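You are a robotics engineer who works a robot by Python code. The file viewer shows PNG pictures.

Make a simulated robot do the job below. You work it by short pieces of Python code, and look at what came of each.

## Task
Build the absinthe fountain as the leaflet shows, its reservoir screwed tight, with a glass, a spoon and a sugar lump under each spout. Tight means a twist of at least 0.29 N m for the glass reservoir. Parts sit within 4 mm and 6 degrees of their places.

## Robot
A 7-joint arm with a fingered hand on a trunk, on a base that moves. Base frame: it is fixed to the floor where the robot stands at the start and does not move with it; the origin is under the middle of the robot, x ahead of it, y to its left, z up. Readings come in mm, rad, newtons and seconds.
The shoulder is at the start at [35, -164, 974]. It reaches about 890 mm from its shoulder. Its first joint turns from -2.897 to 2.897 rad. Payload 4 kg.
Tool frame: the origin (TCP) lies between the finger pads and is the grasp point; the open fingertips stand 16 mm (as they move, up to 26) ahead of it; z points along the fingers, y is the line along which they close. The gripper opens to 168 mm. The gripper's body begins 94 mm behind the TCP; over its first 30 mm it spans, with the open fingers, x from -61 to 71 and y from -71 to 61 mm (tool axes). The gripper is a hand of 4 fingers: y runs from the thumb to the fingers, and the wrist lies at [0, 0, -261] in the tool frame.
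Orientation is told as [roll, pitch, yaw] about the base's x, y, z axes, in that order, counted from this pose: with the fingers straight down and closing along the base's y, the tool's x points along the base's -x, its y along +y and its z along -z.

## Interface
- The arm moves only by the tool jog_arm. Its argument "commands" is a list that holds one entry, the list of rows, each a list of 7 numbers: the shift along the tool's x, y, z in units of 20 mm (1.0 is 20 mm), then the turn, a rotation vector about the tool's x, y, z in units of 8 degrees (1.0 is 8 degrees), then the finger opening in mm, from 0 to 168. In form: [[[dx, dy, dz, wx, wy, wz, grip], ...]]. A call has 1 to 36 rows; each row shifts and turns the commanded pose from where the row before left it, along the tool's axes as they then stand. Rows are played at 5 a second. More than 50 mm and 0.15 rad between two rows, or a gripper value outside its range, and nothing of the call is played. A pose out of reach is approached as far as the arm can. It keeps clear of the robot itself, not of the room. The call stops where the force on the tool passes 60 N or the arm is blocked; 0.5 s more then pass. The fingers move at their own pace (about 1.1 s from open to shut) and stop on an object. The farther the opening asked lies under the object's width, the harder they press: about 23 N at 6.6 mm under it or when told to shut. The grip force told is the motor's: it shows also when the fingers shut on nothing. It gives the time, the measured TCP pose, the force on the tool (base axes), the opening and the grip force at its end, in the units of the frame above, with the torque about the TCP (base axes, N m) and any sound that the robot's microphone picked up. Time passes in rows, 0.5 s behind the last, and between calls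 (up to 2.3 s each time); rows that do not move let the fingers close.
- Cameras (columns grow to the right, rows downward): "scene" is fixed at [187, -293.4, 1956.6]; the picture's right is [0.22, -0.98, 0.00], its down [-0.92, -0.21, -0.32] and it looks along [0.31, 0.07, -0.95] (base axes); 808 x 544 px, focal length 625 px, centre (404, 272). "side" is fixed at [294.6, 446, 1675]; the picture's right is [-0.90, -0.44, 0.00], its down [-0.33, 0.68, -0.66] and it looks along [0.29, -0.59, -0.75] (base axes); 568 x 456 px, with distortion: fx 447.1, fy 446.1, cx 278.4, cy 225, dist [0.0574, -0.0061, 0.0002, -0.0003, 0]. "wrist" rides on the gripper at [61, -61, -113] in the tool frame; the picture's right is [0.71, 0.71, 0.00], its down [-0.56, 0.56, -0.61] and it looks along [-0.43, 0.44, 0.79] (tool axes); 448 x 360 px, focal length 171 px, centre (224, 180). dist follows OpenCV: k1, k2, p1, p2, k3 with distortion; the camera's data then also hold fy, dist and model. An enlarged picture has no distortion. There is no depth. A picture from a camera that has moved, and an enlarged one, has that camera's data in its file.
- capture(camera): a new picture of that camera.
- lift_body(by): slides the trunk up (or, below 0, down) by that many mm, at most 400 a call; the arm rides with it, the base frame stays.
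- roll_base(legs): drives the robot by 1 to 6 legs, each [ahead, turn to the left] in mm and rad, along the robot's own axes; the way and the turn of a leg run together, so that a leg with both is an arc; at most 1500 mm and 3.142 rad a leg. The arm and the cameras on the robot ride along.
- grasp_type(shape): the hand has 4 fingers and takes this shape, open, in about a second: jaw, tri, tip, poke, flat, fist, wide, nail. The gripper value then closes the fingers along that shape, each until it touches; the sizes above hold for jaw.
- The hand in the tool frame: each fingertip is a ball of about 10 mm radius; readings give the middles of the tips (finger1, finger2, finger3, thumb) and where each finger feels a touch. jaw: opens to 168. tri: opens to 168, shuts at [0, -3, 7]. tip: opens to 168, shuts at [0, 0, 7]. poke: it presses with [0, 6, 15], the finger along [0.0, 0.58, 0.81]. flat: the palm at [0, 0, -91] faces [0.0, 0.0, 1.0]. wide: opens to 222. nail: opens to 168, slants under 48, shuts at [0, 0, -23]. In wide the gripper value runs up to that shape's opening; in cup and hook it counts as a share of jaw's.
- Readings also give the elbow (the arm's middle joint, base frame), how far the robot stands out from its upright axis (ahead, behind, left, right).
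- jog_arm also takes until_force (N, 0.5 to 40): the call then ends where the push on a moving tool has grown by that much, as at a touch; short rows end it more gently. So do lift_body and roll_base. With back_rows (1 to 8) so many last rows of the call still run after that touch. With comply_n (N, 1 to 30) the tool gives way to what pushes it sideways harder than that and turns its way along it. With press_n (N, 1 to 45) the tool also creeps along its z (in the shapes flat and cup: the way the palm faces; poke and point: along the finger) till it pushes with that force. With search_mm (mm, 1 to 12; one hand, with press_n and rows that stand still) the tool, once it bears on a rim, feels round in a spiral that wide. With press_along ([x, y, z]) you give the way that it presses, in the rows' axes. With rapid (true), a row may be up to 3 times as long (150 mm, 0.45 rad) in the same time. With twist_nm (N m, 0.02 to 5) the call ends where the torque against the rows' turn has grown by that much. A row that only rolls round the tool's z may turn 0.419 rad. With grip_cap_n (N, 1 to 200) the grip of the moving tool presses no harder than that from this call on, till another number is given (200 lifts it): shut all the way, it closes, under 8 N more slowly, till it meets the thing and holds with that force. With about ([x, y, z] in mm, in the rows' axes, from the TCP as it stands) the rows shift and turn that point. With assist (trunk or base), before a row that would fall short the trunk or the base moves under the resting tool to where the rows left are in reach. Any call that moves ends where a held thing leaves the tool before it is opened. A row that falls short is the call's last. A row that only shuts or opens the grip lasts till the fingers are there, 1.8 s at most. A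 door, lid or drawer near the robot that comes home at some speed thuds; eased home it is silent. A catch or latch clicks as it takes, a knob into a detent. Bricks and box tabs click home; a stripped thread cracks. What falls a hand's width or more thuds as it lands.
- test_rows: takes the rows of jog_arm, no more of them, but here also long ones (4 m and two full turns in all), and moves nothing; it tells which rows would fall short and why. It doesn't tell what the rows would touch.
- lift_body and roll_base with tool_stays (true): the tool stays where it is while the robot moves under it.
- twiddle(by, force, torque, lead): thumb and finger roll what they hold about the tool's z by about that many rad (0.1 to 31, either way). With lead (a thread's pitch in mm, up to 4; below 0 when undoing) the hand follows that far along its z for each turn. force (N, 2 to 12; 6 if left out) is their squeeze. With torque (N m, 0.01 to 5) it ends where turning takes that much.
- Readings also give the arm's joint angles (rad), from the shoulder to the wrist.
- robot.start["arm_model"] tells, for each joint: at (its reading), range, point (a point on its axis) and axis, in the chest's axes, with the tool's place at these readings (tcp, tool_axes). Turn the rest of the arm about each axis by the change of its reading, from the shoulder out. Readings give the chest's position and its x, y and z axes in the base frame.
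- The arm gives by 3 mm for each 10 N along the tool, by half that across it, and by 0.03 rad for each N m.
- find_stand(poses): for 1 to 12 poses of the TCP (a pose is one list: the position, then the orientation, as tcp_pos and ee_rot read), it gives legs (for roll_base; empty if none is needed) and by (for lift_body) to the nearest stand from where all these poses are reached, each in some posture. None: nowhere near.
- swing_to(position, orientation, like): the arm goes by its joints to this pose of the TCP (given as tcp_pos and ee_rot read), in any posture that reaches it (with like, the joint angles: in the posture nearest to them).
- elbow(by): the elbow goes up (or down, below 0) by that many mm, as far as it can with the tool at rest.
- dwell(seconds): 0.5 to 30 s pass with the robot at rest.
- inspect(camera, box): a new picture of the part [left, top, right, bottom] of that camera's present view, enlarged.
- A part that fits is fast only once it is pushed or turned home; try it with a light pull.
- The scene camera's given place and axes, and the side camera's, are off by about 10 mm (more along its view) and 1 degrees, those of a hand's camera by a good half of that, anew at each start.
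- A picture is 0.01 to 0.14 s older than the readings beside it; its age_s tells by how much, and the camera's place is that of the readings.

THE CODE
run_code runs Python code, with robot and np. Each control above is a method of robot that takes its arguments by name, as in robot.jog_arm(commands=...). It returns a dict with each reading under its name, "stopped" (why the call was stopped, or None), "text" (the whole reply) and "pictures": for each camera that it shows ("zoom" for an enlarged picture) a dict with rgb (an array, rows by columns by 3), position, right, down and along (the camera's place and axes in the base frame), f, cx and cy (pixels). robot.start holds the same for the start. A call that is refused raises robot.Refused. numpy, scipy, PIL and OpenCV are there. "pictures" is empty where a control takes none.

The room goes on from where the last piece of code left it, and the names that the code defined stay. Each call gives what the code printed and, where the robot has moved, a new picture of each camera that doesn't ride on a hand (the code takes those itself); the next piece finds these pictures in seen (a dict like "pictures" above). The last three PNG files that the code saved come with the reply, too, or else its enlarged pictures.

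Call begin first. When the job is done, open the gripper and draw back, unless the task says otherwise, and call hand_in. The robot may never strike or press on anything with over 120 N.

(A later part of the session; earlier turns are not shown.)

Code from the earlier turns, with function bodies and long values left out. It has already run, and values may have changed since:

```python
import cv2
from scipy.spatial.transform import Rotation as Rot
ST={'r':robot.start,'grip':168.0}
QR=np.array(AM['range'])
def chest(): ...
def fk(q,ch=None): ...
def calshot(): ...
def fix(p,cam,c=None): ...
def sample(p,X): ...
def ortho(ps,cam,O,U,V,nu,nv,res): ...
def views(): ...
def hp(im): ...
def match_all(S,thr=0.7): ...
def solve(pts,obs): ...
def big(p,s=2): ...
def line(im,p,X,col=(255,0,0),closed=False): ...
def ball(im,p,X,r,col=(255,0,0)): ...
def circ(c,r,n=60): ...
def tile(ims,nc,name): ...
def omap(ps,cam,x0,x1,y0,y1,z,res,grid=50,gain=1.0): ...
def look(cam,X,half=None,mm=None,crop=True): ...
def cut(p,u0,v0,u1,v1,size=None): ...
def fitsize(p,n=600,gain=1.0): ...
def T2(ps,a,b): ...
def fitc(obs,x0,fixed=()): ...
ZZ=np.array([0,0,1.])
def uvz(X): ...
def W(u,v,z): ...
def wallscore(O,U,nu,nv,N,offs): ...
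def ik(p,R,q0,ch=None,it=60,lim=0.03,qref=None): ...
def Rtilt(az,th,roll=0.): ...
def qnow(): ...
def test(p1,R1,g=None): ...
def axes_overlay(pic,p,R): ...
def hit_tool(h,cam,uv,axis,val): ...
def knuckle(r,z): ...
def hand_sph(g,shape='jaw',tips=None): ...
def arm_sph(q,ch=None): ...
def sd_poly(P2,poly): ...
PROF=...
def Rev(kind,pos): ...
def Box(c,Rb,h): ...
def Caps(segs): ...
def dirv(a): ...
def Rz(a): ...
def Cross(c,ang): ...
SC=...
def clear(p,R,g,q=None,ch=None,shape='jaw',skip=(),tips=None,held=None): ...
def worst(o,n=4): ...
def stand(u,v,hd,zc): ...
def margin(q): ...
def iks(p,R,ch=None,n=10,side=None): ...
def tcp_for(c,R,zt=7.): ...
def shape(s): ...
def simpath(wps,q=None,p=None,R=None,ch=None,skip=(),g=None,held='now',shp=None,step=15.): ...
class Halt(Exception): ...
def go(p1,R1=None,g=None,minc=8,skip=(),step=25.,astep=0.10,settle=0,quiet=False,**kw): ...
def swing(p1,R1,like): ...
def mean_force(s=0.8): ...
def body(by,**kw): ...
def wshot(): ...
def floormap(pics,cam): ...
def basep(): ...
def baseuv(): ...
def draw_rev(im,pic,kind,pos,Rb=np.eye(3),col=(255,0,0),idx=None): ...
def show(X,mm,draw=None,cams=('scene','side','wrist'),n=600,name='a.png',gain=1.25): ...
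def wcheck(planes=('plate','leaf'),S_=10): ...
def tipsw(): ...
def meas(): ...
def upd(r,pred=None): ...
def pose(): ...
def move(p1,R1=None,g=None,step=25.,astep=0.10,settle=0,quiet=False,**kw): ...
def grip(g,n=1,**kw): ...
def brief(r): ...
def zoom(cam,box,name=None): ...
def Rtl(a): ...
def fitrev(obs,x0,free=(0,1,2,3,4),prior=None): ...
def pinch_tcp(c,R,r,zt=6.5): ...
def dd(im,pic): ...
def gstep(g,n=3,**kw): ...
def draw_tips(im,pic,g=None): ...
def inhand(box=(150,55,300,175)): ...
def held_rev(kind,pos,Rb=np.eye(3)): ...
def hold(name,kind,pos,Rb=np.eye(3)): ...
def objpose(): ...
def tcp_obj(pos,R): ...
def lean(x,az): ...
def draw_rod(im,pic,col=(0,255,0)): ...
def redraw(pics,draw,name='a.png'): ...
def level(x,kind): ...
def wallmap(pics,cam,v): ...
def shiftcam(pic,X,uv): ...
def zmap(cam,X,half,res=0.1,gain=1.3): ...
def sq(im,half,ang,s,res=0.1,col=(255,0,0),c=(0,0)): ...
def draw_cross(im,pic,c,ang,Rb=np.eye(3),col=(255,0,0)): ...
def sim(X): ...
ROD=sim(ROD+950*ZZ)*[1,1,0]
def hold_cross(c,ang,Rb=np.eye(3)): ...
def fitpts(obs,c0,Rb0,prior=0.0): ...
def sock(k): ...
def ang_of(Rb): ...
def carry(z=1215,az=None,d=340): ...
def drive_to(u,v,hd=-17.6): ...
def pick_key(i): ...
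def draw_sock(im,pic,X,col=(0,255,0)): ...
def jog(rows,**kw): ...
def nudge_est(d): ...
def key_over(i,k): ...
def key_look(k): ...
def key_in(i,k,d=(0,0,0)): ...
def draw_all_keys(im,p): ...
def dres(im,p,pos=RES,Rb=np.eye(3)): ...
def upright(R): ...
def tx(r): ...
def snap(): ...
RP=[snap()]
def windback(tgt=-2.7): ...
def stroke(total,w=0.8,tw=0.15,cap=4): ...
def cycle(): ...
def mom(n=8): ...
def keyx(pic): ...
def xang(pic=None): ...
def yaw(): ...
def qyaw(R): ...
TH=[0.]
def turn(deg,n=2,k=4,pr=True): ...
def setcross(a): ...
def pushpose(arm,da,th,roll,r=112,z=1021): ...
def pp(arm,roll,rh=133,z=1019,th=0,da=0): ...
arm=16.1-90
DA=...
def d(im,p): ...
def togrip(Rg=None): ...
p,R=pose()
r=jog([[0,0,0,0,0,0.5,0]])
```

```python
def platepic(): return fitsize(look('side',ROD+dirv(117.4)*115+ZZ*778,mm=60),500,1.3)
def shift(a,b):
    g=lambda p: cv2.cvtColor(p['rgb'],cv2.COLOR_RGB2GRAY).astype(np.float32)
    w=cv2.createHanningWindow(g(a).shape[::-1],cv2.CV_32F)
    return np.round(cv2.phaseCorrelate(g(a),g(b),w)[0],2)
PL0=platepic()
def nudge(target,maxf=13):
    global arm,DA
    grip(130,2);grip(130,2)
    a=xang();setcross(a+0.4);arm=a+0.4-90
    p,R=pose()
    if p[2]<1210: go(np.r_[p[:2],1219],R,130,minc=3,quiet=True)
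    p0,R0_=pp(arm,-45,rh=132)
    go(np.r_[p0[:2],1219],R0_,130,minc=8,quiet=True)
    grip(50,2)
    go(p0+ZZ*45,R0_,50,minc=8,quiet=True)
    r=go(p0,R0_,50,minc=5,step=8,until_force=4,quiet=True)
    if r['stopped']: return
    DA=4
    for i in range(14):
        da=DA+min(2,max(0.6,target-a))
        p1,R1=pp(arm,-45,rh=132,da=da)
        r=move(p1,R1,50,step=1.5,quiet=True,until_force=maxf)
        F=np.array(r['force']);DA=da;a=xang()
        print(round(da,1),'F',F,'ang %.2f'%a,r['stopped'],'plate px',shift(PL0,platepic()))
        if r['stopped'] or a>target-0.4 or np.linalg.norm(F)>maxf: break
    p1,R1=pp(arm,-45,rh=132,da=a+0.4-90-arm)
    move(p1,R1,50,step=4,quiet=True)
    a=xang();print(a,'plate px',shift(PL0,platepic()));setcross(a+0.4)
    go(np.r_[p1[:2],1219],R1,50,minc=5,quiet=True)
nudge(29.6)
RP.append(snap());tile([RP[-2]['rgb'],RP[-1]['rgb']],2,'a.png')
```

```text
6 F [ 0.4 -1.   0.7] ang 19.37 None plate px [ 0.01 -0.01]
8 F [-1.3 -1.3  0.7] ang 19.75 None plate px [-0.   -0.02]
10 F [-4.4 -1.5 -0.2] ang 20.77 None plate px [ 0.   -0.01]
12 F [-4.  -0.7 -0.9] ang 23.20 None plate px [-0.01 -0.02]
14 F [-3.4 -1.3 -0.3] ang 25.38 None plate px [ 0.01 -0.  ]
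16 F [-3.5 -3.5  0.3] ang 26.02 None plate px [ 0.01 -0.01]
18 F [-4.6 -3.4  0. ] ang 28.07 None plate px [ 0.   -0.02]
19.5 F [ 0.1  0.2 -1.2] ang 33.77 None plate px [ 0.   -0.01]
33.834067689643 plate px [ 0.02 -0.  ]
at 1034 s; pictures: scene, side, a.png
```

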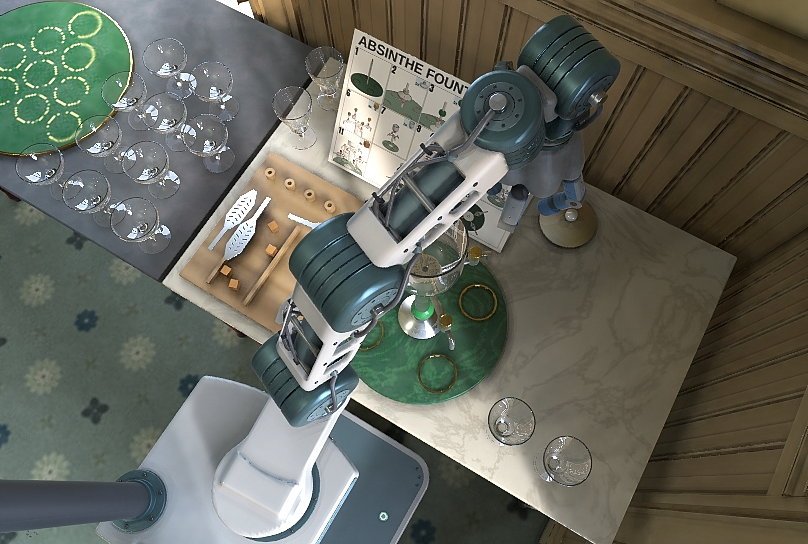

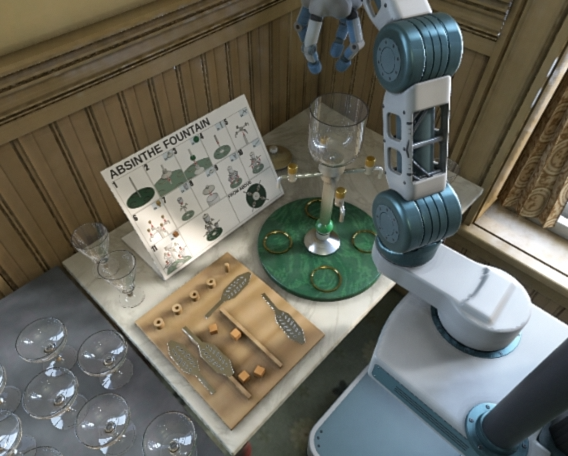

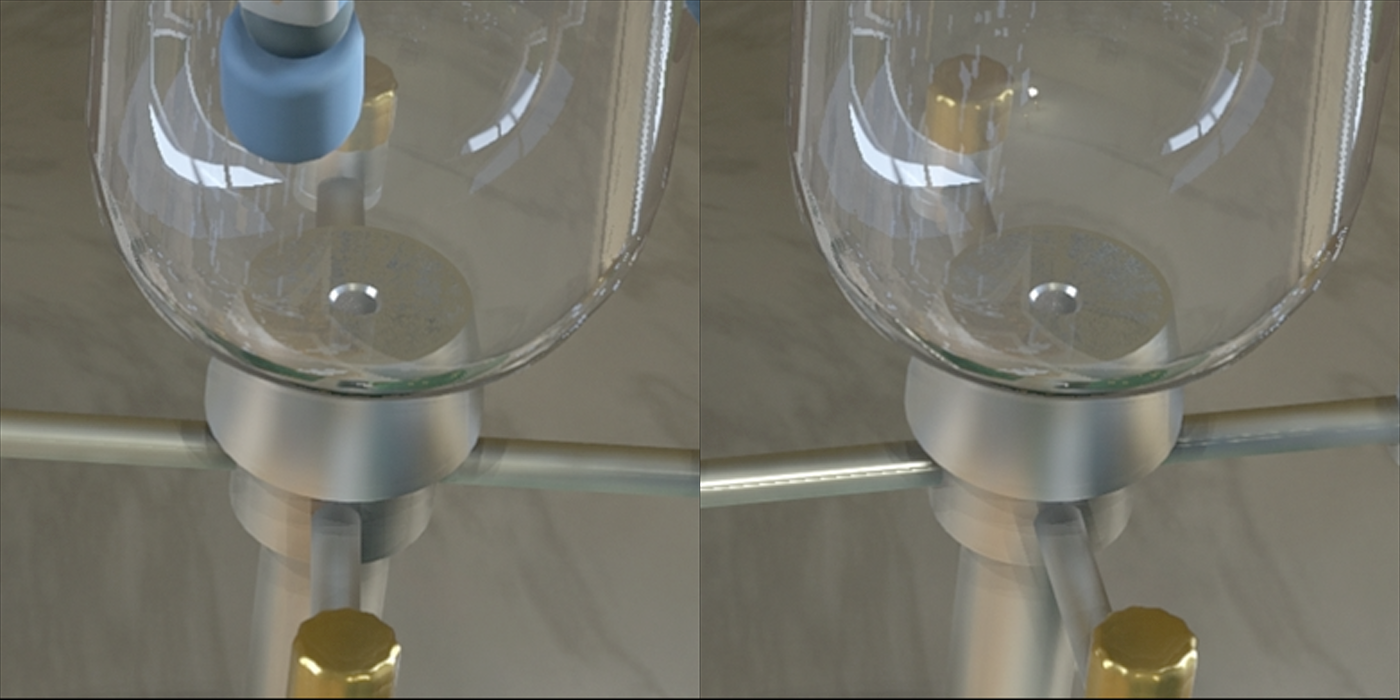

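```python
p,R=pose()
togrip(upright(R)@Rot.from_euler('z',-90,degrees=True).as_matrix())
TH[0]=0
for i in range(14):
    m,a=turn(3,n=2,k=4)
    if m>0.53 or a<27.5: break
RP.append(snap());tile([RP[-2]['rgb'],RP[-1]['rgb']],2,'a.png')
```

```text
free [0.02 0.   0.02] [-0.02  0.23 -0.32  1.81  0.03  1.65 -0.37]
th 3.0 yaw 76.8 Mz 0.443 cross 32.59 F [-0.22 -0.6   0.18] None []
th 6.0 yaw 74.0 Mz 0.452 cross 31.94 F [ 0.33 -0.2   0.33] None []
th 9.0 yaw 70.9 Mz 0.465 cross 31.17 F [ 0.07 -0.62  0.1 ] None []
th 12.0 yaw 67.8 Mz 0.470 cross 30.39 F [-0.25 -0.47  0.25] None []
th 15.0 yaw 64.9 Mz 0.485 cross 29.61 F [-0.02 -0.3   0.72] None []
th 18.0 yaw 61.8 Mz 0.522 cross 28.78 F [-0.65 -0.03  0.53] None []
th 21.0 yaw 58.9 Mz 0.573 cross 28.07 F [ 0.28 -1.   -0.05] None []
at 1066 s; pictures: scene, side, a.png
```

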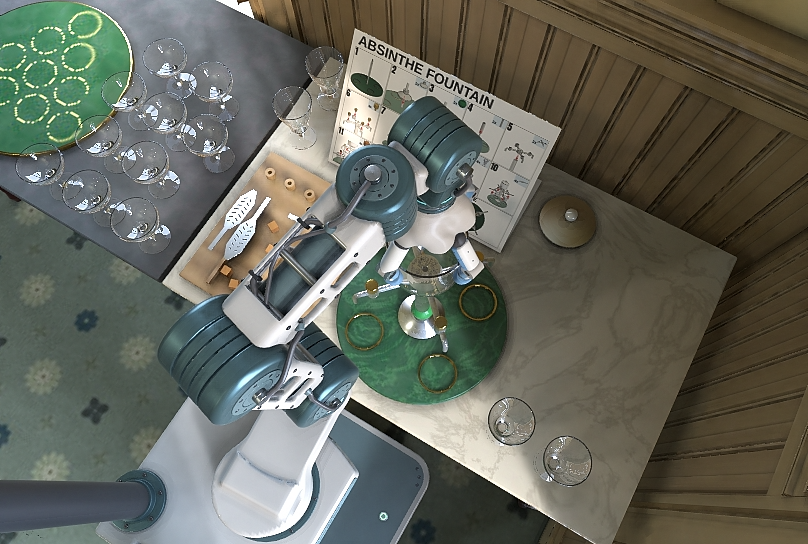

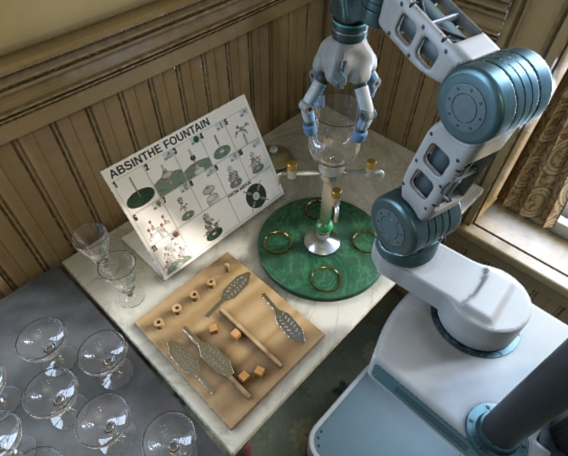

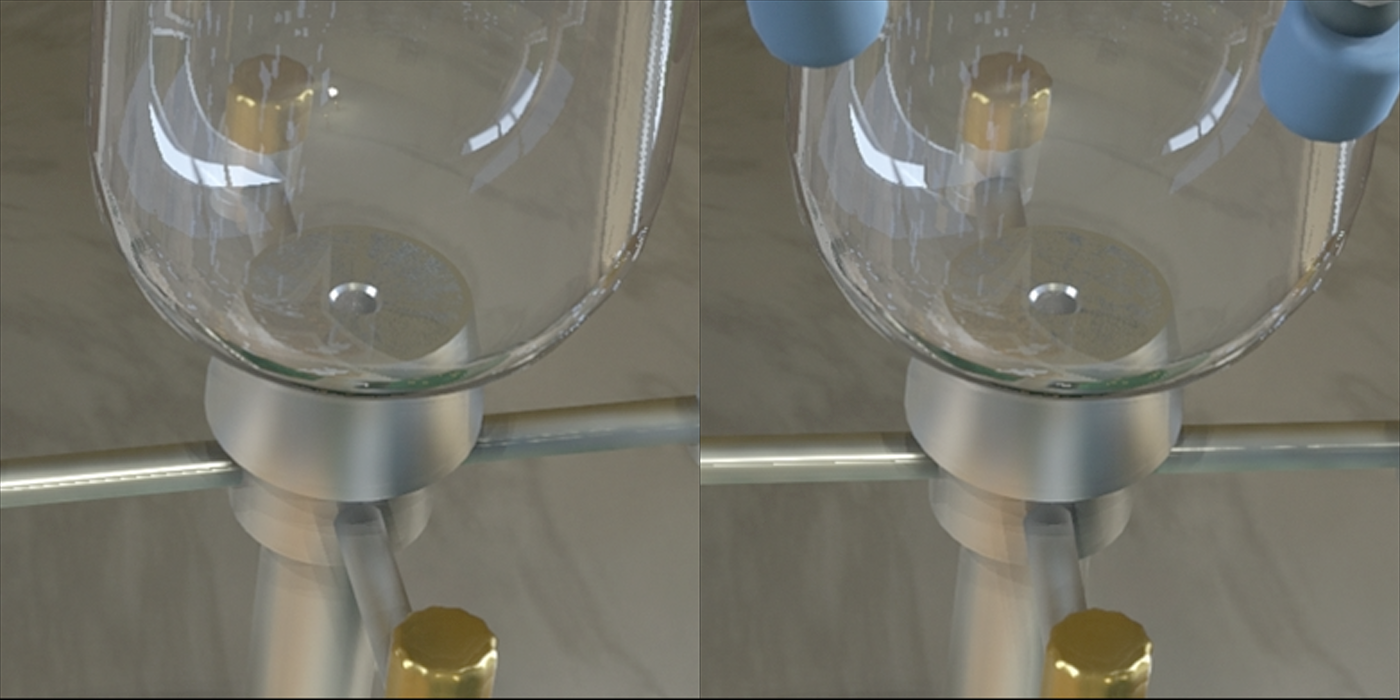

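```python
for i in range(6):
    robot.dwell(seconds=4);a=xang();m=np.mean([robot.dwell(seconds=0.5)['moment'][2] for k in range(3)])
    print(round(a,2),round(m,2))
    if a<26.9: break
    if m<0.38: jog([[0,0,0,0,0,1/8,0]])
grip(132,2);grip(132,2)
p,R=pose();go(np.r_[p[:2],1219],R,132,minc=3)
a=xang();print(a);setcross(a+0.4);XT=[(ST['r']['time_s'],a)]
def d(im,p):
    draw_cross(im,p,ROD+ZZ*1012.6,27.4);draw_rev(im,p,'res',ROD+ZZ*1034.6,idx=(1,5))
pics=show(ROD+ZZ*1080,150,d,cams=('scene','side','wrist'),n=660)
```

```text
27.62 0.31
26.66 0.31
t 1080.7 pos [ 507.44 -250.99 1219.01] rot [-0.001, 0.003, -2.15] F [-1.  -1.2 -0.8] M [-0.01, -0.03, 0.01] w 133.3 gf 0.1 stop 
    q [-0.07, 0.32, -0.26, 1.57, 0.01, 1.83, 0.01] clear [(8.4, 'res', 'tip0'), (66.2, 'cross', 'link1'), (85.6, 'key1', 'j2')]
26.720770630662948
at 1081 s; pictures: scene, side, a.png
```

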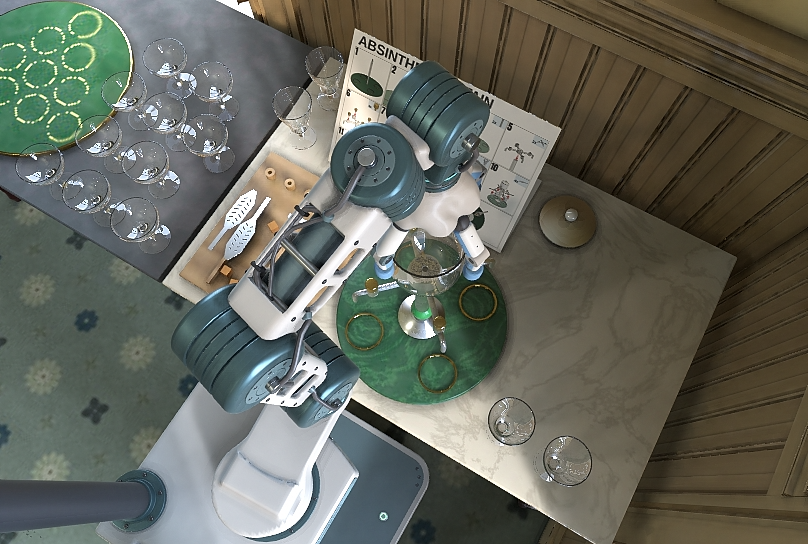

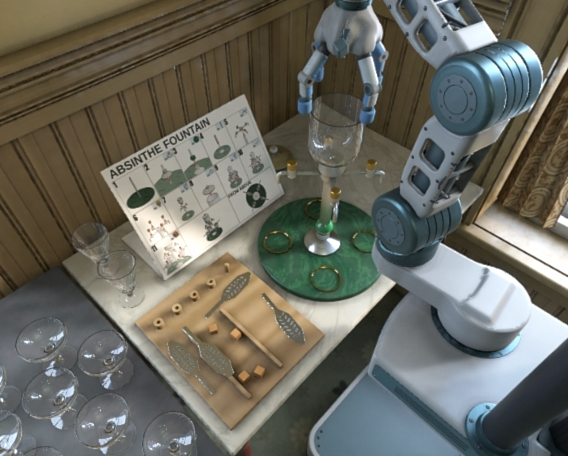

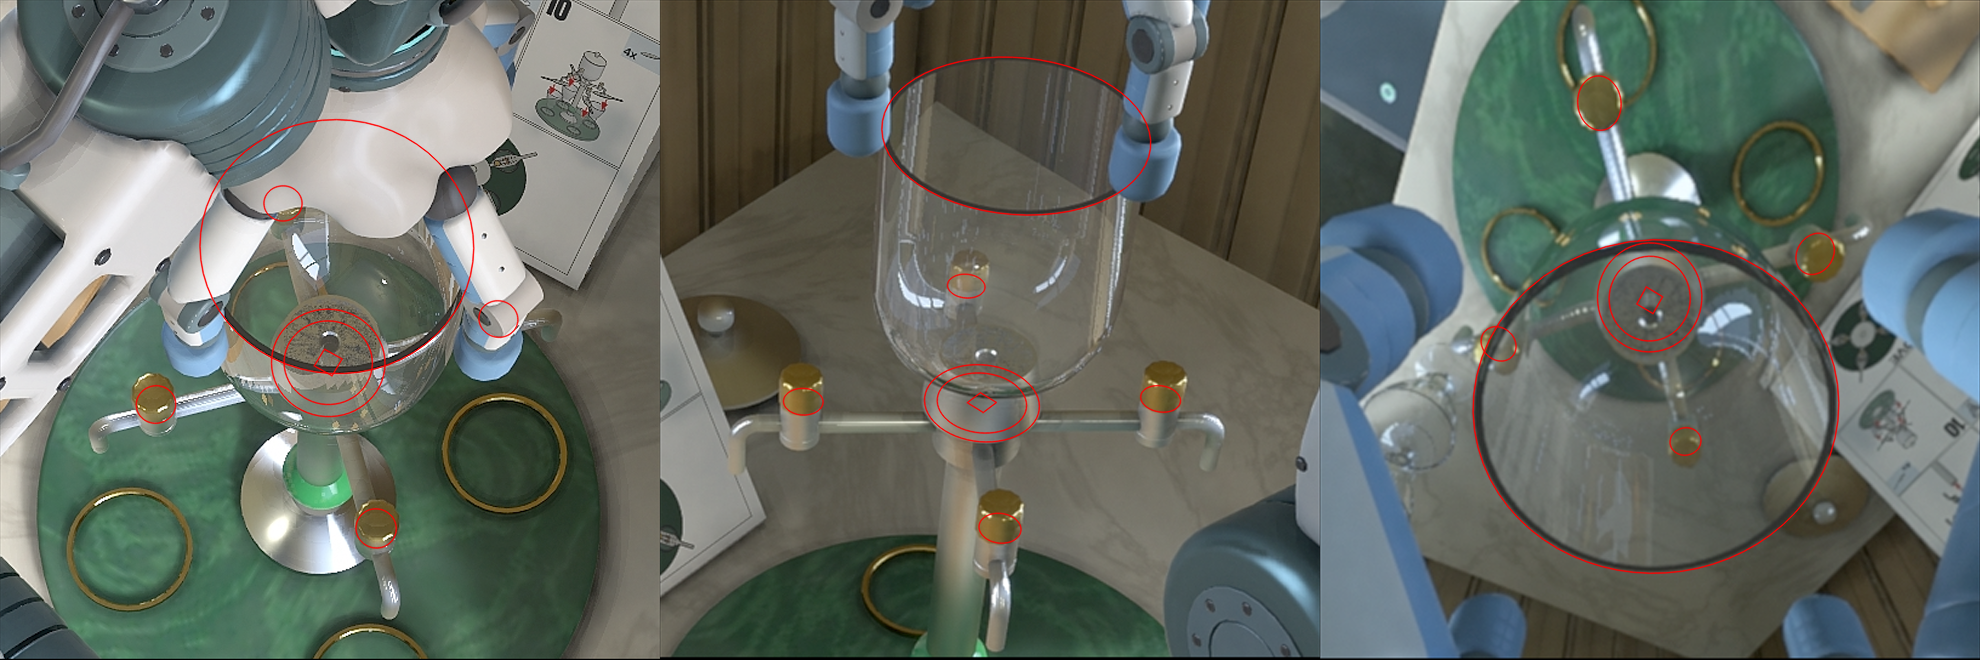

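```python
print(PROF['lid'],PROF['glass'] if 'glass' in PROF else PROF.keys());print(QR)
LID=SC['lid'].pos
pics=show(LID+ZZ*20,75,lambda im,p:draw_rev(im,p,'lid',LID),cams=('scene','side'),n=700)
```

```text
[(0, 0), (51, 0), (51, 8), (58, 8), (58, 10), (8, 27), (6, 33), (12, 34), (12, 47), (0, 47)] [(0, 0), (31.7, 0), (31.7, 2), (8, 7), (8, 28), (14, 35), (20, 44), (20, 58), (27, 72), (34, 92), (39.8, 130), (0, 130)]
[[-2.86  2.86]
 [-2.36  2.36]
 [-1.47  2.06]
 [ 0.03  2.57]
 [-1.47  1.47]
 [-2.01  2.01]
 [-3.    3.  ]]
at 1081 s; pictures: a.png
```

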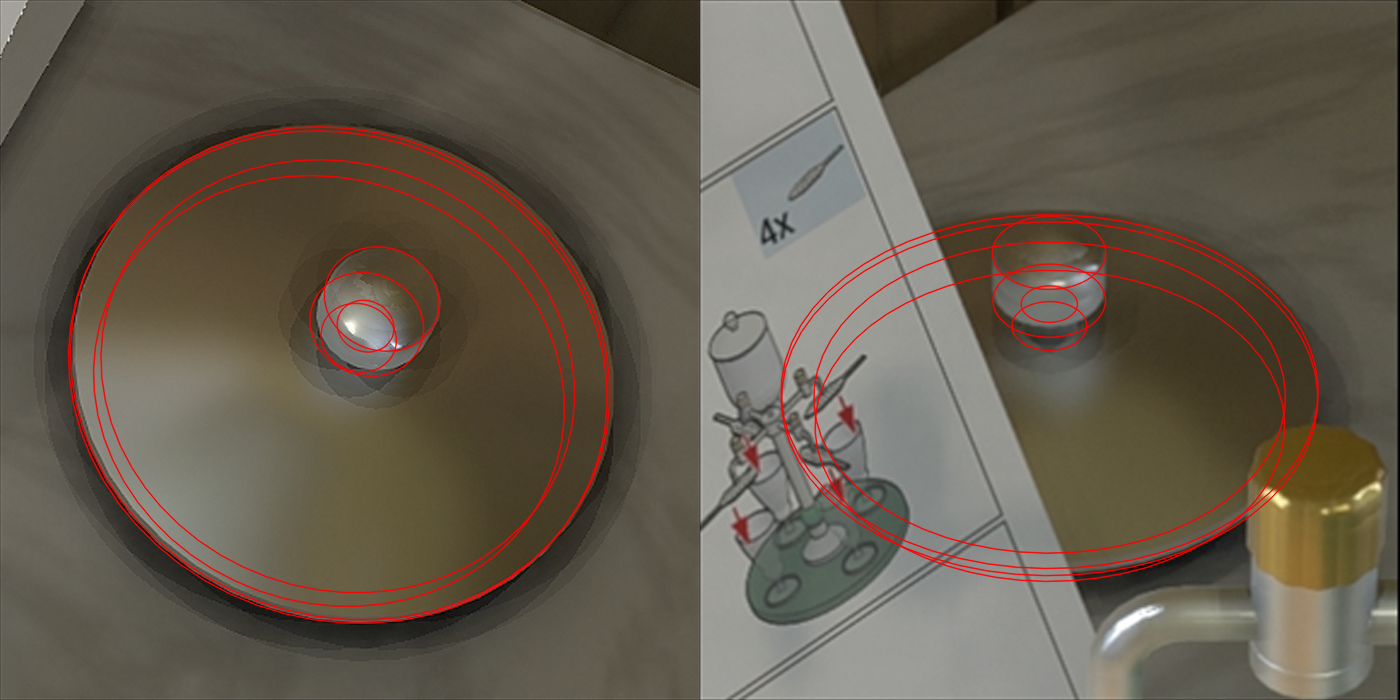

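```python
print('rod',uvz(ROD),'lid',uvz(LID),'g1',uvz(SC['g1'].pos),'g2',uvz(SC['g2'].pos),baseuv(),chest()[0])
def best(p,R,ch,g,skip=(),n=8,held=None):
    out=[]
    for q in iks(p,R,ch,n):
        w=worst(clear(p,R,g,q,ch,skip=skip,held=held),1)[0]
        out.append((w[0],round(margin(q),2),q.round(2).tolist(),w[1:]))
    out=[o for o in out if o[1]>0.03]
    out.sort(key=lambda o:-min(o[0],40)-50*min(o[1],0.3))
    return out[0] if out else None
for v in (48,-40,-100,-160):
    for zc in (1105,980):
        ch=stand(-445,v,-17.6,zc)
        for th in (0,12,20):
            Rp=Rtilt(-25,th,45)
            b=best(tcp_for(LID+40*ZZ,Rp),Rp,ch,50,skip=('lid','table'))
            b2=best(tcp_for(ROD+1245*ZZ,Rp),Rp,stand(-445,v,-17.6,1105),50) if zc==1105 else ''
            print(v,zc,th,b,'|',b2)
```

```text
rod [0. 0. 0.] lid [ 332.32 -158.17  760.16] g1 [-107.19 -233.6   760.16] g2 [-117.05 -341.3   760.16] (np.float64(-451.1), np.float64(48.4), np.float64(-18.0)) [  90.   -66.2 1107.8]
48 1105 0 None | (49.9, 0.04, [-0.21, 0.56, -0.19, 1.36, -0.0, 1.97, -1.01], ('res', 'tip0'))
48 1105 12 (-40.9, 0.75, [0.56, -0.34, 1.24, 0.78, -0.03, 0.91, -0.85], ('res', 'elbow')) | (44.8, 0.23, [1.02, -1.3, -0.08, 1.27, -0.42, 1.78, 0.02], ('res', 'tip0'))
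48 1105 20 (-17.3, 0.7, [0.96, -0.86, 1.28, 0.74, 0.01, 0.77, -0.77], ('res', 'elbow')) | (41.6, 0.35, [0.14, -0.02, -0.58, 1.72, -0.03, 1.65, -0.75], ('res', 'tip0'))
48 980 0 None | 
48 980 12 (-36.9, 0.52, [0.68, -0.5, 1.13, 0.55, -0.03, 1.25, -0.8], ('cross', 'upper')) | 
48 980 20 (-29.0, 0.53, [1.02, -0.93, 1.15, 0.56, 0.03, 1.08, -0.77], ('key2', 'elbow')) | 
-40 1105 0 None | (49.9, 0.04, [-0.55, 0.73, -0.15, 1.33, 0.0, 1.96, -0.84], ('res', 'tip0'))
-40 1105 12 (6.6, 0.79, [0.65, -0.64, 1.22, 0.82, 0.04, 0.89, -0.7], ('res', 'elbow')) | (44.8, 0.26, [-0.71, 0.95, -0.28, 1.47, 0.14, 1.75, -1.03], ('res', 'tip0'))
-40 1105 20 (25.4, 0.69, [0.98, -1.06, 1.29, 0.73, 0.1, 0.78, -0.66], ('res', 'elbow')) | (41.6, 0.4, [-0.62, 0.78, -0.46, 1.65, 0.26, 1.61, -1.08], ('res', 'tip0'))
-40 980 0 None | 
-40 980 12 (12.7, 0.63, [0.7, -0.71, 1.07, 0.67, 0.07, 1.19, -0.72], ('res', 'elbow')) | 
-40 980 20 (21.0, 0.83, [0.9, -0.96, 0.99, 0.86, 0.11, 0.95, -0.7], ('key2', 'elbow')) | 
-100 1105 0 None | (49.9, 0.04, [-0.55, 0.5, -0.16, 1.34, 0.0, 1.96, -0.6], ('res', 'tip0'))
-100 1105 12 (27.3, 0.61, [0.73, -0.85, 1.32, 0.64, 0.09, 0.98, -0.62], ('leafbase', 'knuckle0')) | (44.8, 0.28, [-1.07, 1.22, -0.14, 1.34, 0.02, 1.73, -0.82], ('res', 'tip0'))
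-100 1105 20 (26.3, 0.96, [0.69, -0.83, 1.1, 1.1, 0.11, 0.6, -0.6], ('leafbase', 'knuckle0')) | (41.6, 0.43, [-1.67, 1.8, 0.09, 1.12, 0.15, 1.58, -0.94], ('res', 'tip0'))
-100 980 0 None | 
-100 980 12 (27.3, 0.8, [0.57, -0.66, 0.98, 0.83, 0.1, 1.12, -0.66], ('leafbase', 'knuckle0')) | 
-100 980 20 (26.3, 0.82, [0.85, -1.03, 0.99, 0.86, 0.18, 0.95, -0.64], ('leafbase', 'knuckle0')) | 
-160 1105 0 (23.5, 0.32, [0.06, -0.09, 1.45, 0.35, -0.0, 1.33, -0.63], ('leaflet', 'j6')) | (49.9, 0.04, [-0.37, -0.04, -0.14, 1.31, -0.0, 1.96, -0.25], ('res', 'tip0'))
-160 1105 12 (27.3, 0.53, [0.68, -0.91, 1.35, 0.57, 0.14, 1.02, -0.55], ('leafbase', 'knuckle0')) | (44.8, 0.27, [-1.28, 1.28, -0.03, 1.22, -0.15, 1.74, -0.52], ('res', 'tip0'))
-160 1105 20 (26.3, 1.1, [0.17, -0.28, 0.96, 1.39, 0.09, 0.45, -0.6], ('leafbase', 'knuckle0')) | (41.6, 0.43, [-1.51, 1.63, 0.0, 1.21, -0.55, 1.58, -0.23], ('res', 'tip0'))
-160 980 0 None | 
-160 980 12 (27.3, 0.64, [0.59, -0.81, 1.07, 0.68, 0.19, 1.2, -0.63], ('leafbase', 'knuckle0')) | 
-160 980 20 (26.3, 0.83, [0.76, -1.04, 0.98, 0.87, 0.24, 0.95, -0.59], ('leafbase', 'knuckle0')) |
at 1081 s; pictures: none, as the robot has not moved
```

```python
def roll(legs,**kw):
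    r=upd(robot.roll_base(legs=[[float(a),float(np.radians(b))] for a,b in legs],**kw))
    print('base',np.round(baseuv(),1),'stop',r['stopped'])
    if r['stopped']: raise Halt(r['stopped'])
    return r
p,R=pose()
b,h=basep()
go(np.r_[p[:2],1232],R,60)
go(b+dirv(h)*340+1235*ZZ,Rtilt(-25,12,45),60)
drive_to(-447,-115)
print(pose()[0],qnow().round(2),chest()[0],xang())
```

```text
t 1081.4 pos [ 507.39 -251.09 1231.87] rot [0.001, 0.003, -2.15] F [-0.5 -0.1 -0.1] M [-0.02, 0.03, 0.02] w 97.8 gf 0.0 stop 
    q [-0.07, 0.31, -0.24, 1.5, 0.01, 1.88, 0.01] clear [(29.8, 'res', 'tip2'), (76.8, 'cross', 'link1'), (92.3, 'key1', 'j2')]
t 1084.3 pos [ 415.32 -173.94 1234.46] rot [0.151, -0.156, -1.235] F [-1.7 -0.1  0.6] M [0.04, 0.02, -0.03] w 58.9 gf 0.1 stop 
    q [0.0, 0.01, -0.82, 1.86, -0.09, 1.89, -0.59] clear [(29.1, 'res', 'tip3'), (76.9, 'cross', 'link1'), (92.2, 'key1', 'j2')]
base [-700.8   51.9  -18. ] stop None
base [-448.3 -116.3  -18.5] stop None
[ 369.73 -335.71 1233.99] [ 0.    0.   -0.82  1.86 -0.09  1.89 -0.59] [  44.8 -227.  1107. ] 26.720770630662948
at 1092 s; pictures: scene, side, 1521_zoom.png
```

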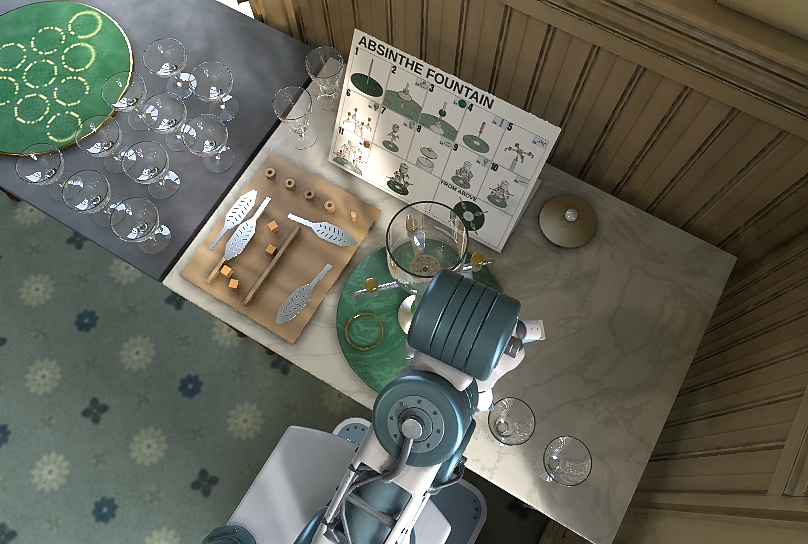

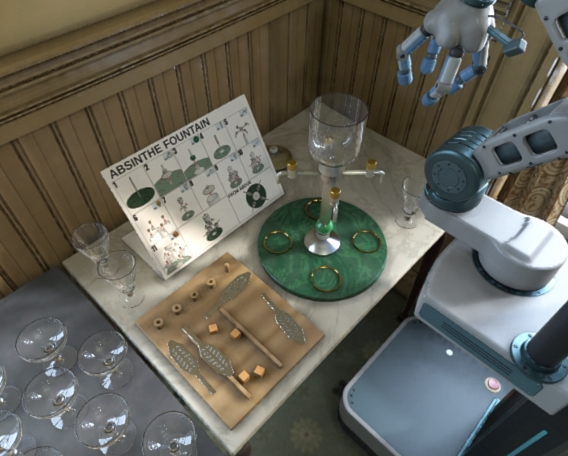

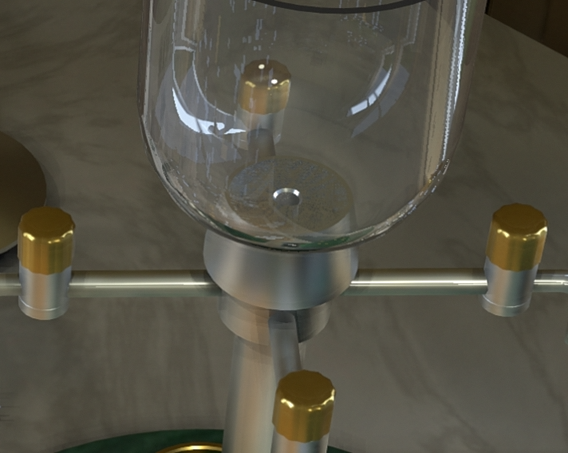

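```python
Rl=Rtilt(-22,12,45)
pk=tcp_for(LID+40.5*ZZ,Rl)
p,R=pose()
wps=[(W(60,-220,1200),Rl),(W(240,-200,1050),Rl),(pk+ZZ*90,Rl),(pk,Rl)]
q,e,mn=simpath(wps,g=56,skip=('lid',));print(q.round(2),e,worst(mn,4))
for w,Rw in wps[:3]: go(w,Rw,56,minc=15)
print(worst(clear(*pose(),56,qnow()),4))
```

```text
[ 0.31 -0.36  1.1   1.06  0.03  0.77 -0.7 ] 0.0007223342888828802 [(21.3, 'leaflet', 'knuckle0'), (24.6, 'table', 'tip0'), (24.8, 'res', 'elbow'), (28.8, 'leafbase', 'knuckle0')]
t 1094.6 pos [ 497.13 -478.14 1201.81] rot [0.147, -0.147, -1.182] F [ 0.8 -0.1 -0.3] M [-0.02, -0.04, 0.0] w 56.2 gf 0.0 stop 
    q [0.43, -0.37, -0.25, 1.64, 0.13, 1.54, -0.91] clear [(66.5, 'g1', 'link1'), (70.7, 'res', 'tip1'), (75.8, 'cross', 'link1')]
t 1097.1 pos [ 676.28 -514.82 1049.67] rot [0.147, -0.145, -1.182] F [-0.2  0.4  0.1] M [0.03, -0.04, 0.0] w 56.2 gf 0.2 stop 
    q [0.46, -0.46, 0.42, 1.37, 0.04, 1.15, -0.75] clear [(66.9, 'g1', 'link1'), (102.0, 'res', 'knuckle0'), (107.9, 'g2', 'link1')]
t 1099.5 pos [ 774.06 -501.39  898.16] rot [0.152, -0.148, -1.176] F [-1.4 -1.2  0.8] M [0.08, -0.03, 0.02] w 56.2 gf 0.0 stop 
    q [0.31, -0.35, 0.92, 1.08, 0.04, 0.93, -0.71] clear [(23.2, 'leaflet', 'knuckle0'), (37.9, 'res', 'elbow'), (66.7, 'g1', 'link1')]
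[(23.7, 'leaflet', 'knuckle0'), (38.9, 'res', 'elbow'), (67.3, 'g1', 'link1'), (71.9, 'leafbase', 'tip0')]
at 1100 s; pictures: scene, side
```

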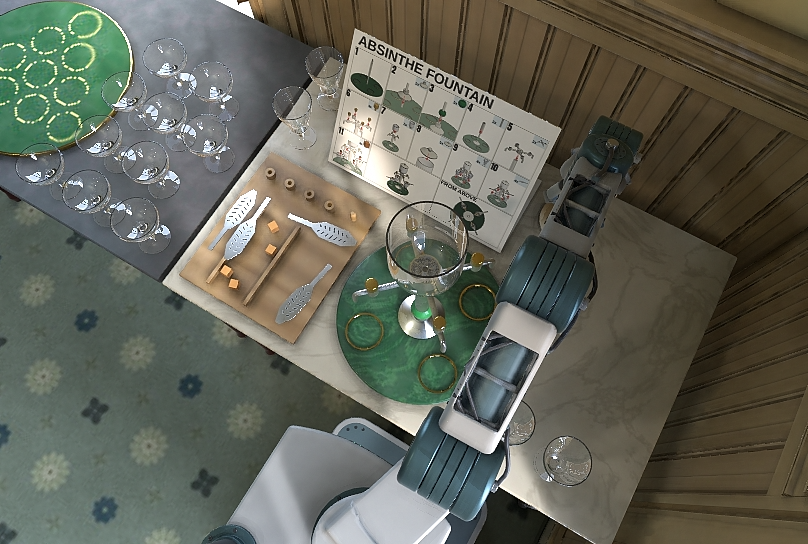

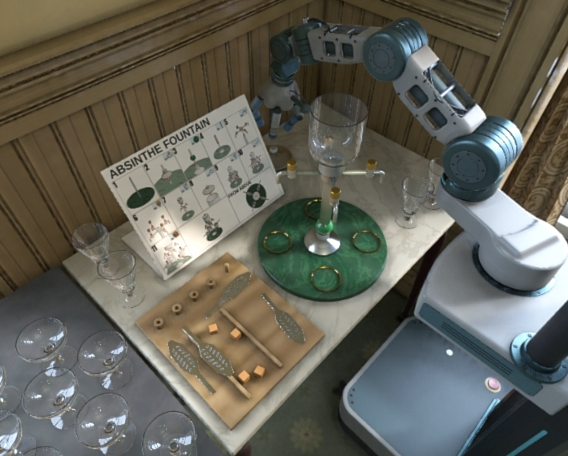

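```python
go(pk+ZZ*40,Rl,56,minc=12,skip=('lid',))
def dl(im,p): draw_rev(im,p,'lid',LID,idx=(3,5,7,8));draw_tips(im,p)
pics=show(LID+ZZ*35,70,dl,cams=('side','wrist'),n=800)
```

```text
t 1100.6 pos [ 774.46 -501.64  847.61] rot [0.15, -0.148, -1.177] F [-0.8  0.7 -0.2] M [0.0, 0.01, -0.02] w 56.2 gf 0.0 stop 
    q [0.3, -0.34, 1.01, 1.09, 0.03, 0.83, -0.7] clear [(21.4, 'leaflet', 'knuckle0'), (28.7, 'res', 'elbow'), (47.9, 'leafbase', 'dist0')]
at 1101 s; pictures: scene, side, a.png
```

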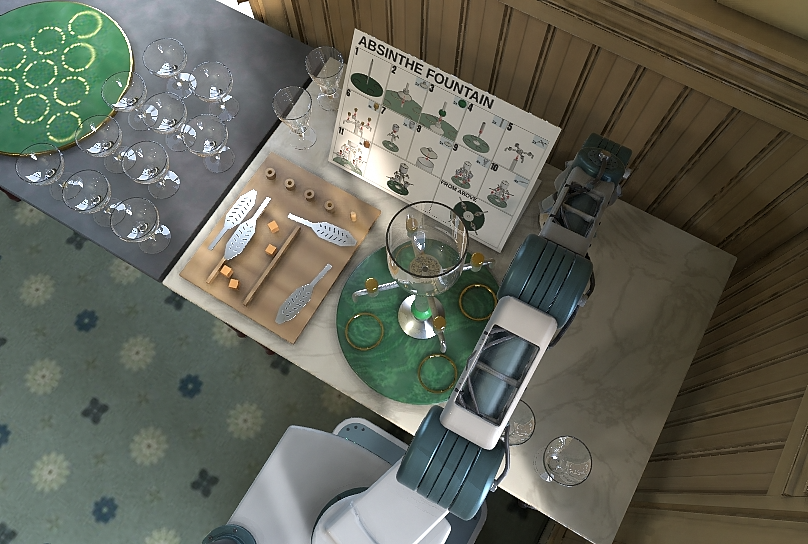

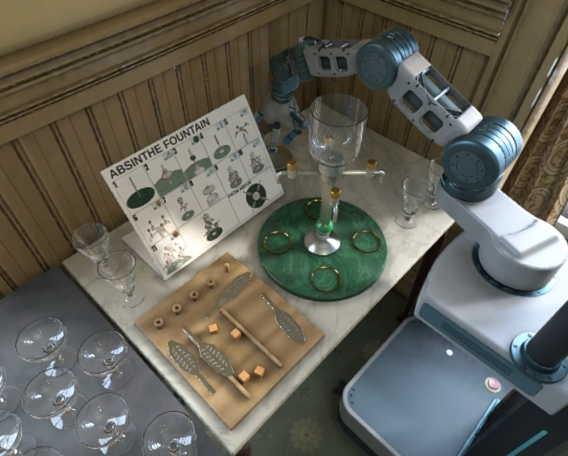

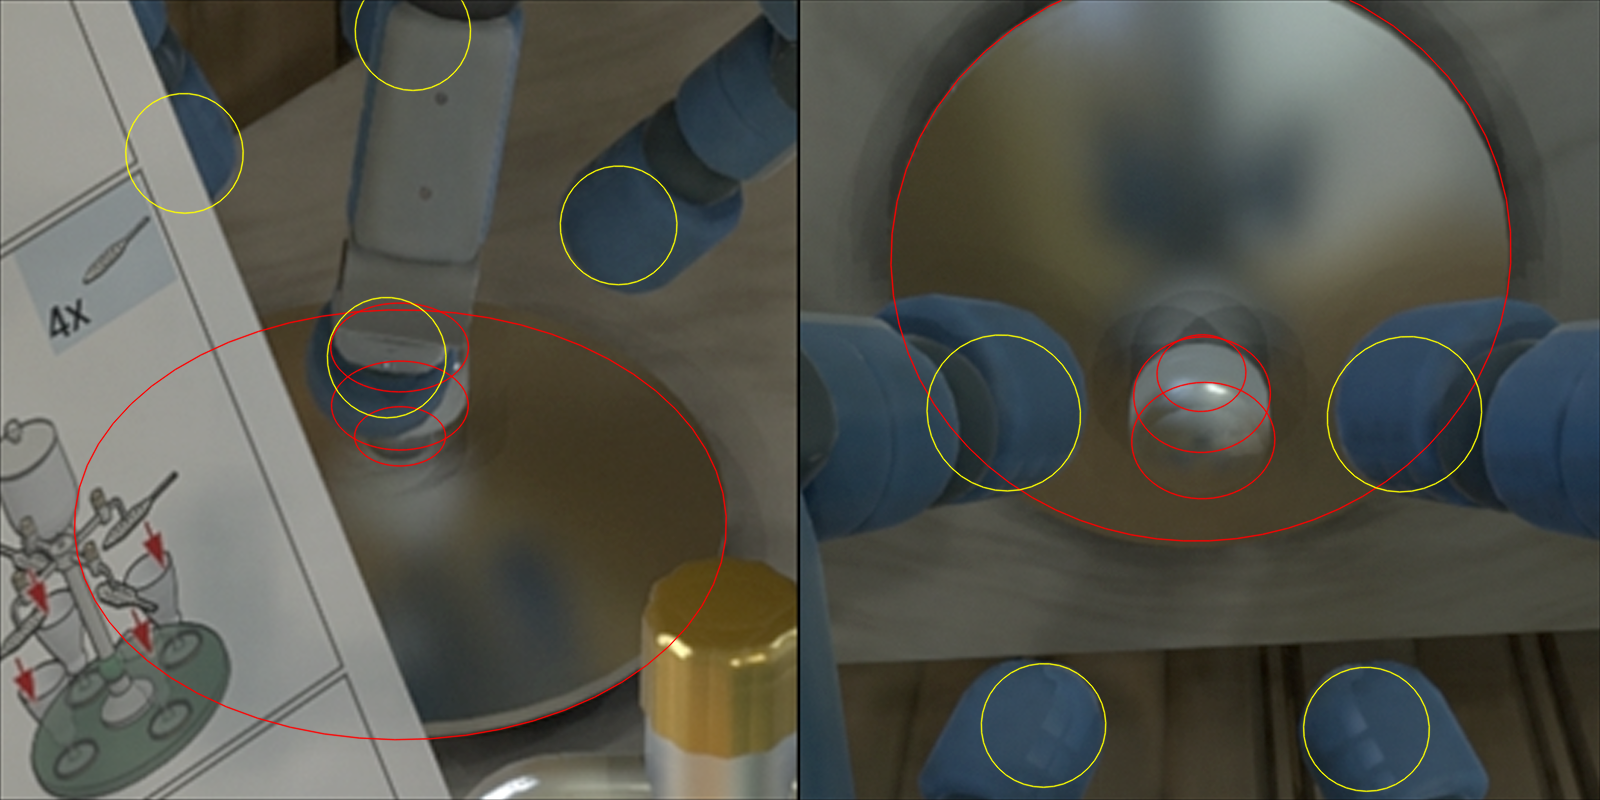

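```python
pk=tcp_for(LID+37.5*ZZ,Rl)
r=go(pk,Rl,46,minc=10,skip=('lid',),step=6,until_force=3)
if not r['stopped']:
    r=gstep(0,4,grip_cap_n=10);r=gstep(0,2)
    print(mean_force())
    pics=show(LID+ZZ*35,70,dl,cams=('side','wrist'),n=800)
```

```text
t 1102.8 pos [ 775.22 -501.93  804.46] rot [0.15, -0.148, -1.177] F [ 0.8  0.7 -0.8] M [0.02, 0.02, -0.03] w 44.8 gf 0.1 stop 
    q [0.29, -0.33, 1.11, 1.07, 0.03, 0.76, -0.7] clear [(22.4, 'table', 'tip0'), (23.6, 'res', 'elbow'), (27.0, 'leaflet', 'knuckle0')]
0 w 20.8 gf 6.8 F [0.3, 0.2, 0.4] tips [[18.6, -0.1, 6.9], [0.4, 19.8, 6.0], [-18.3, 0.0, 6.0], [0.1, -18.0, 5.7]] touch [[12.4, -1.0, 6.1], [0.0, 12.5, 6.1], [-12.3, -0.1, 5.4], [-0.2, -10.6, 7.0]]
0 w 20.8 gf 7.4 F [-0.1, 0.6, -0.1] tips [[18.6, -0.1, 6.9], [0.4, 19.8, 6.0], [-18.3, 0.0, 6.0], [0.1, -18.0, 5.7]] touch [[13.2, -0.4, 8.8], [-0.1, 12.8, 6.5], [-11.5, 0.2, 4.7], [-0.3, -10.9, 7.2]]
(array([ 0.5,  0.2, -0.3]), array([0.  , 0.04, 0.03]))
at 1106 s; pictures: scene, side, a.png
```

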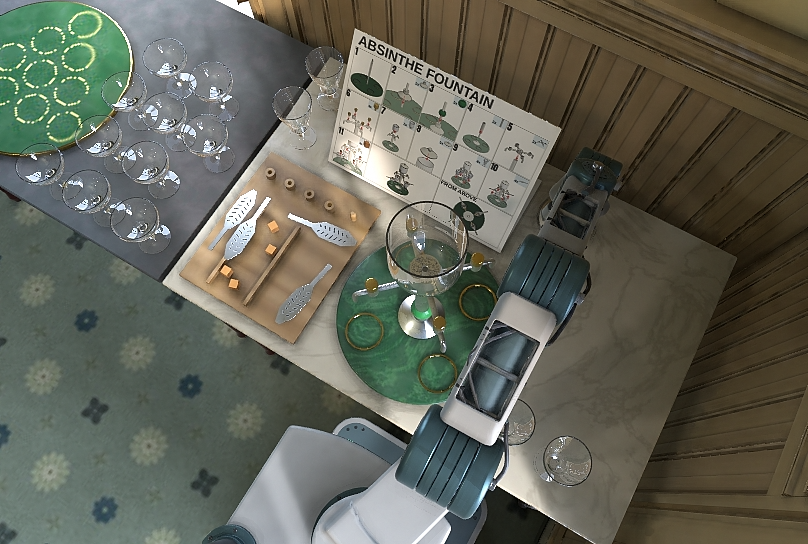

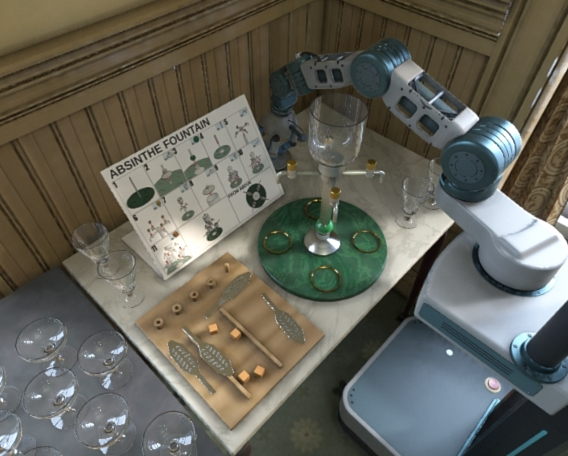

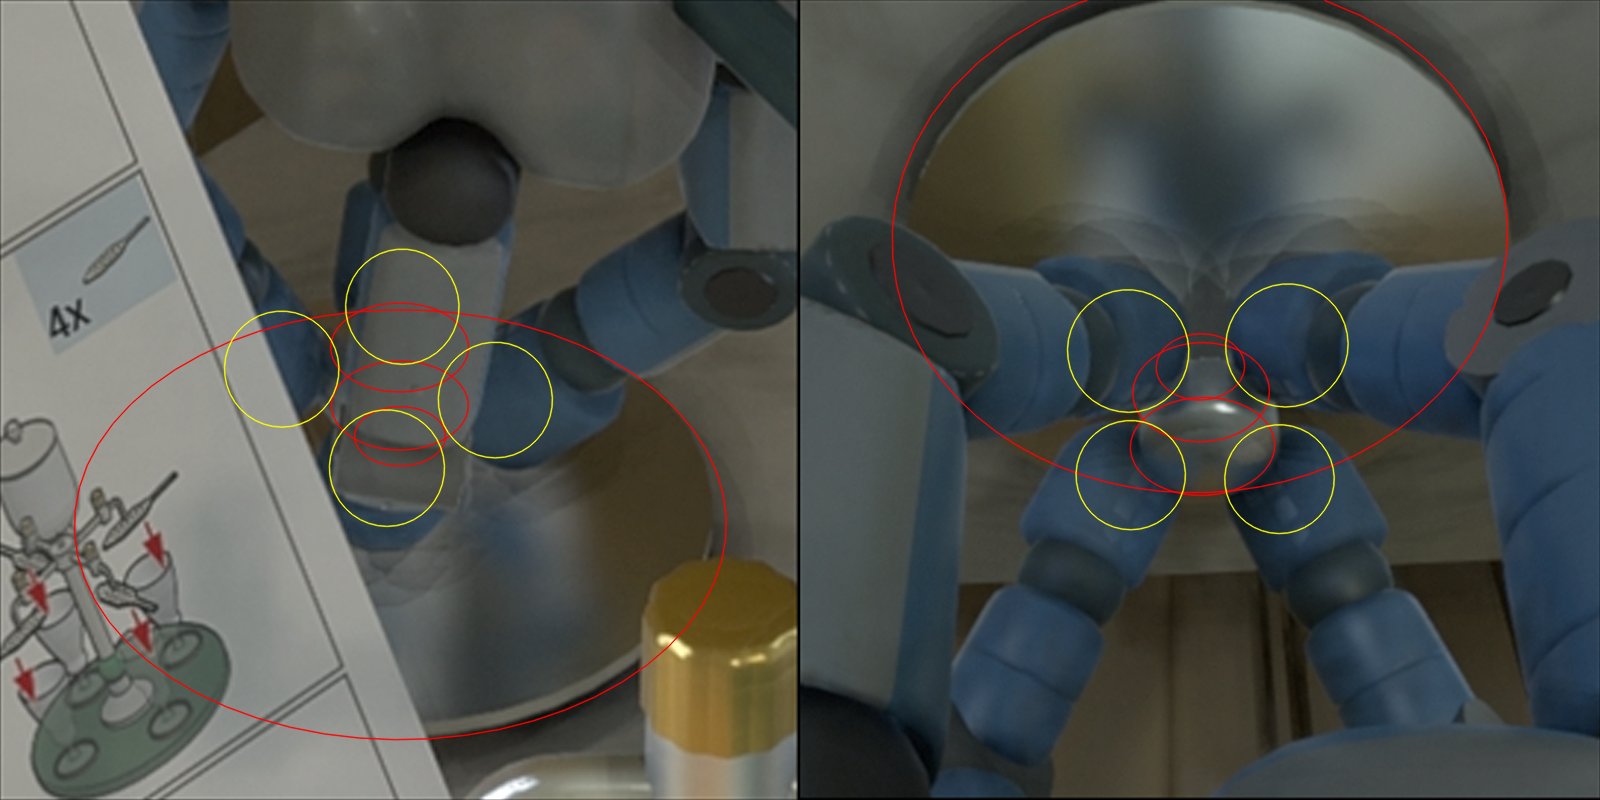

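```python
hold('lid','lid',LID+np.r_[dirv(-22)[:2]*1.5,0])
p,R=pose()
r=move(p+ZZ*25,R,0,step=5)
print(mean_force(),r['grip_width'],r['grip_force'],r.get('touch'))
def dh(kind,idx):
    def f(im,p):
        o,Ro=objpose();draw_rev(im,p,kind,o,Ro,idx=idx)
    return f
pics=show(objpose()[0]+ZZ*20,80,dh('lid',(3,4)),cams=('side','wrist'),n=800)
```

```text
t 1107.7 pos [ 775.64 -501.67  828.94] rot [0.149, -0.149, -1.185] F [-0.1  0.5 -1.9] M [0.02, 0.0, 0.0] w 20.5 gf 10.1 stop 
(array([-0.8,  0.2, -0.4]), array([-0.01, -0.01,  0.01])) 20.5 10.1 [[11.8, 0.0, 5.2], [0.0, 12.8, 5.7], [-12.4, -0.1, 5.0], [0.3, -11.3, 7.2]]
at 1108 s; pictures: scene, side, a.png
```

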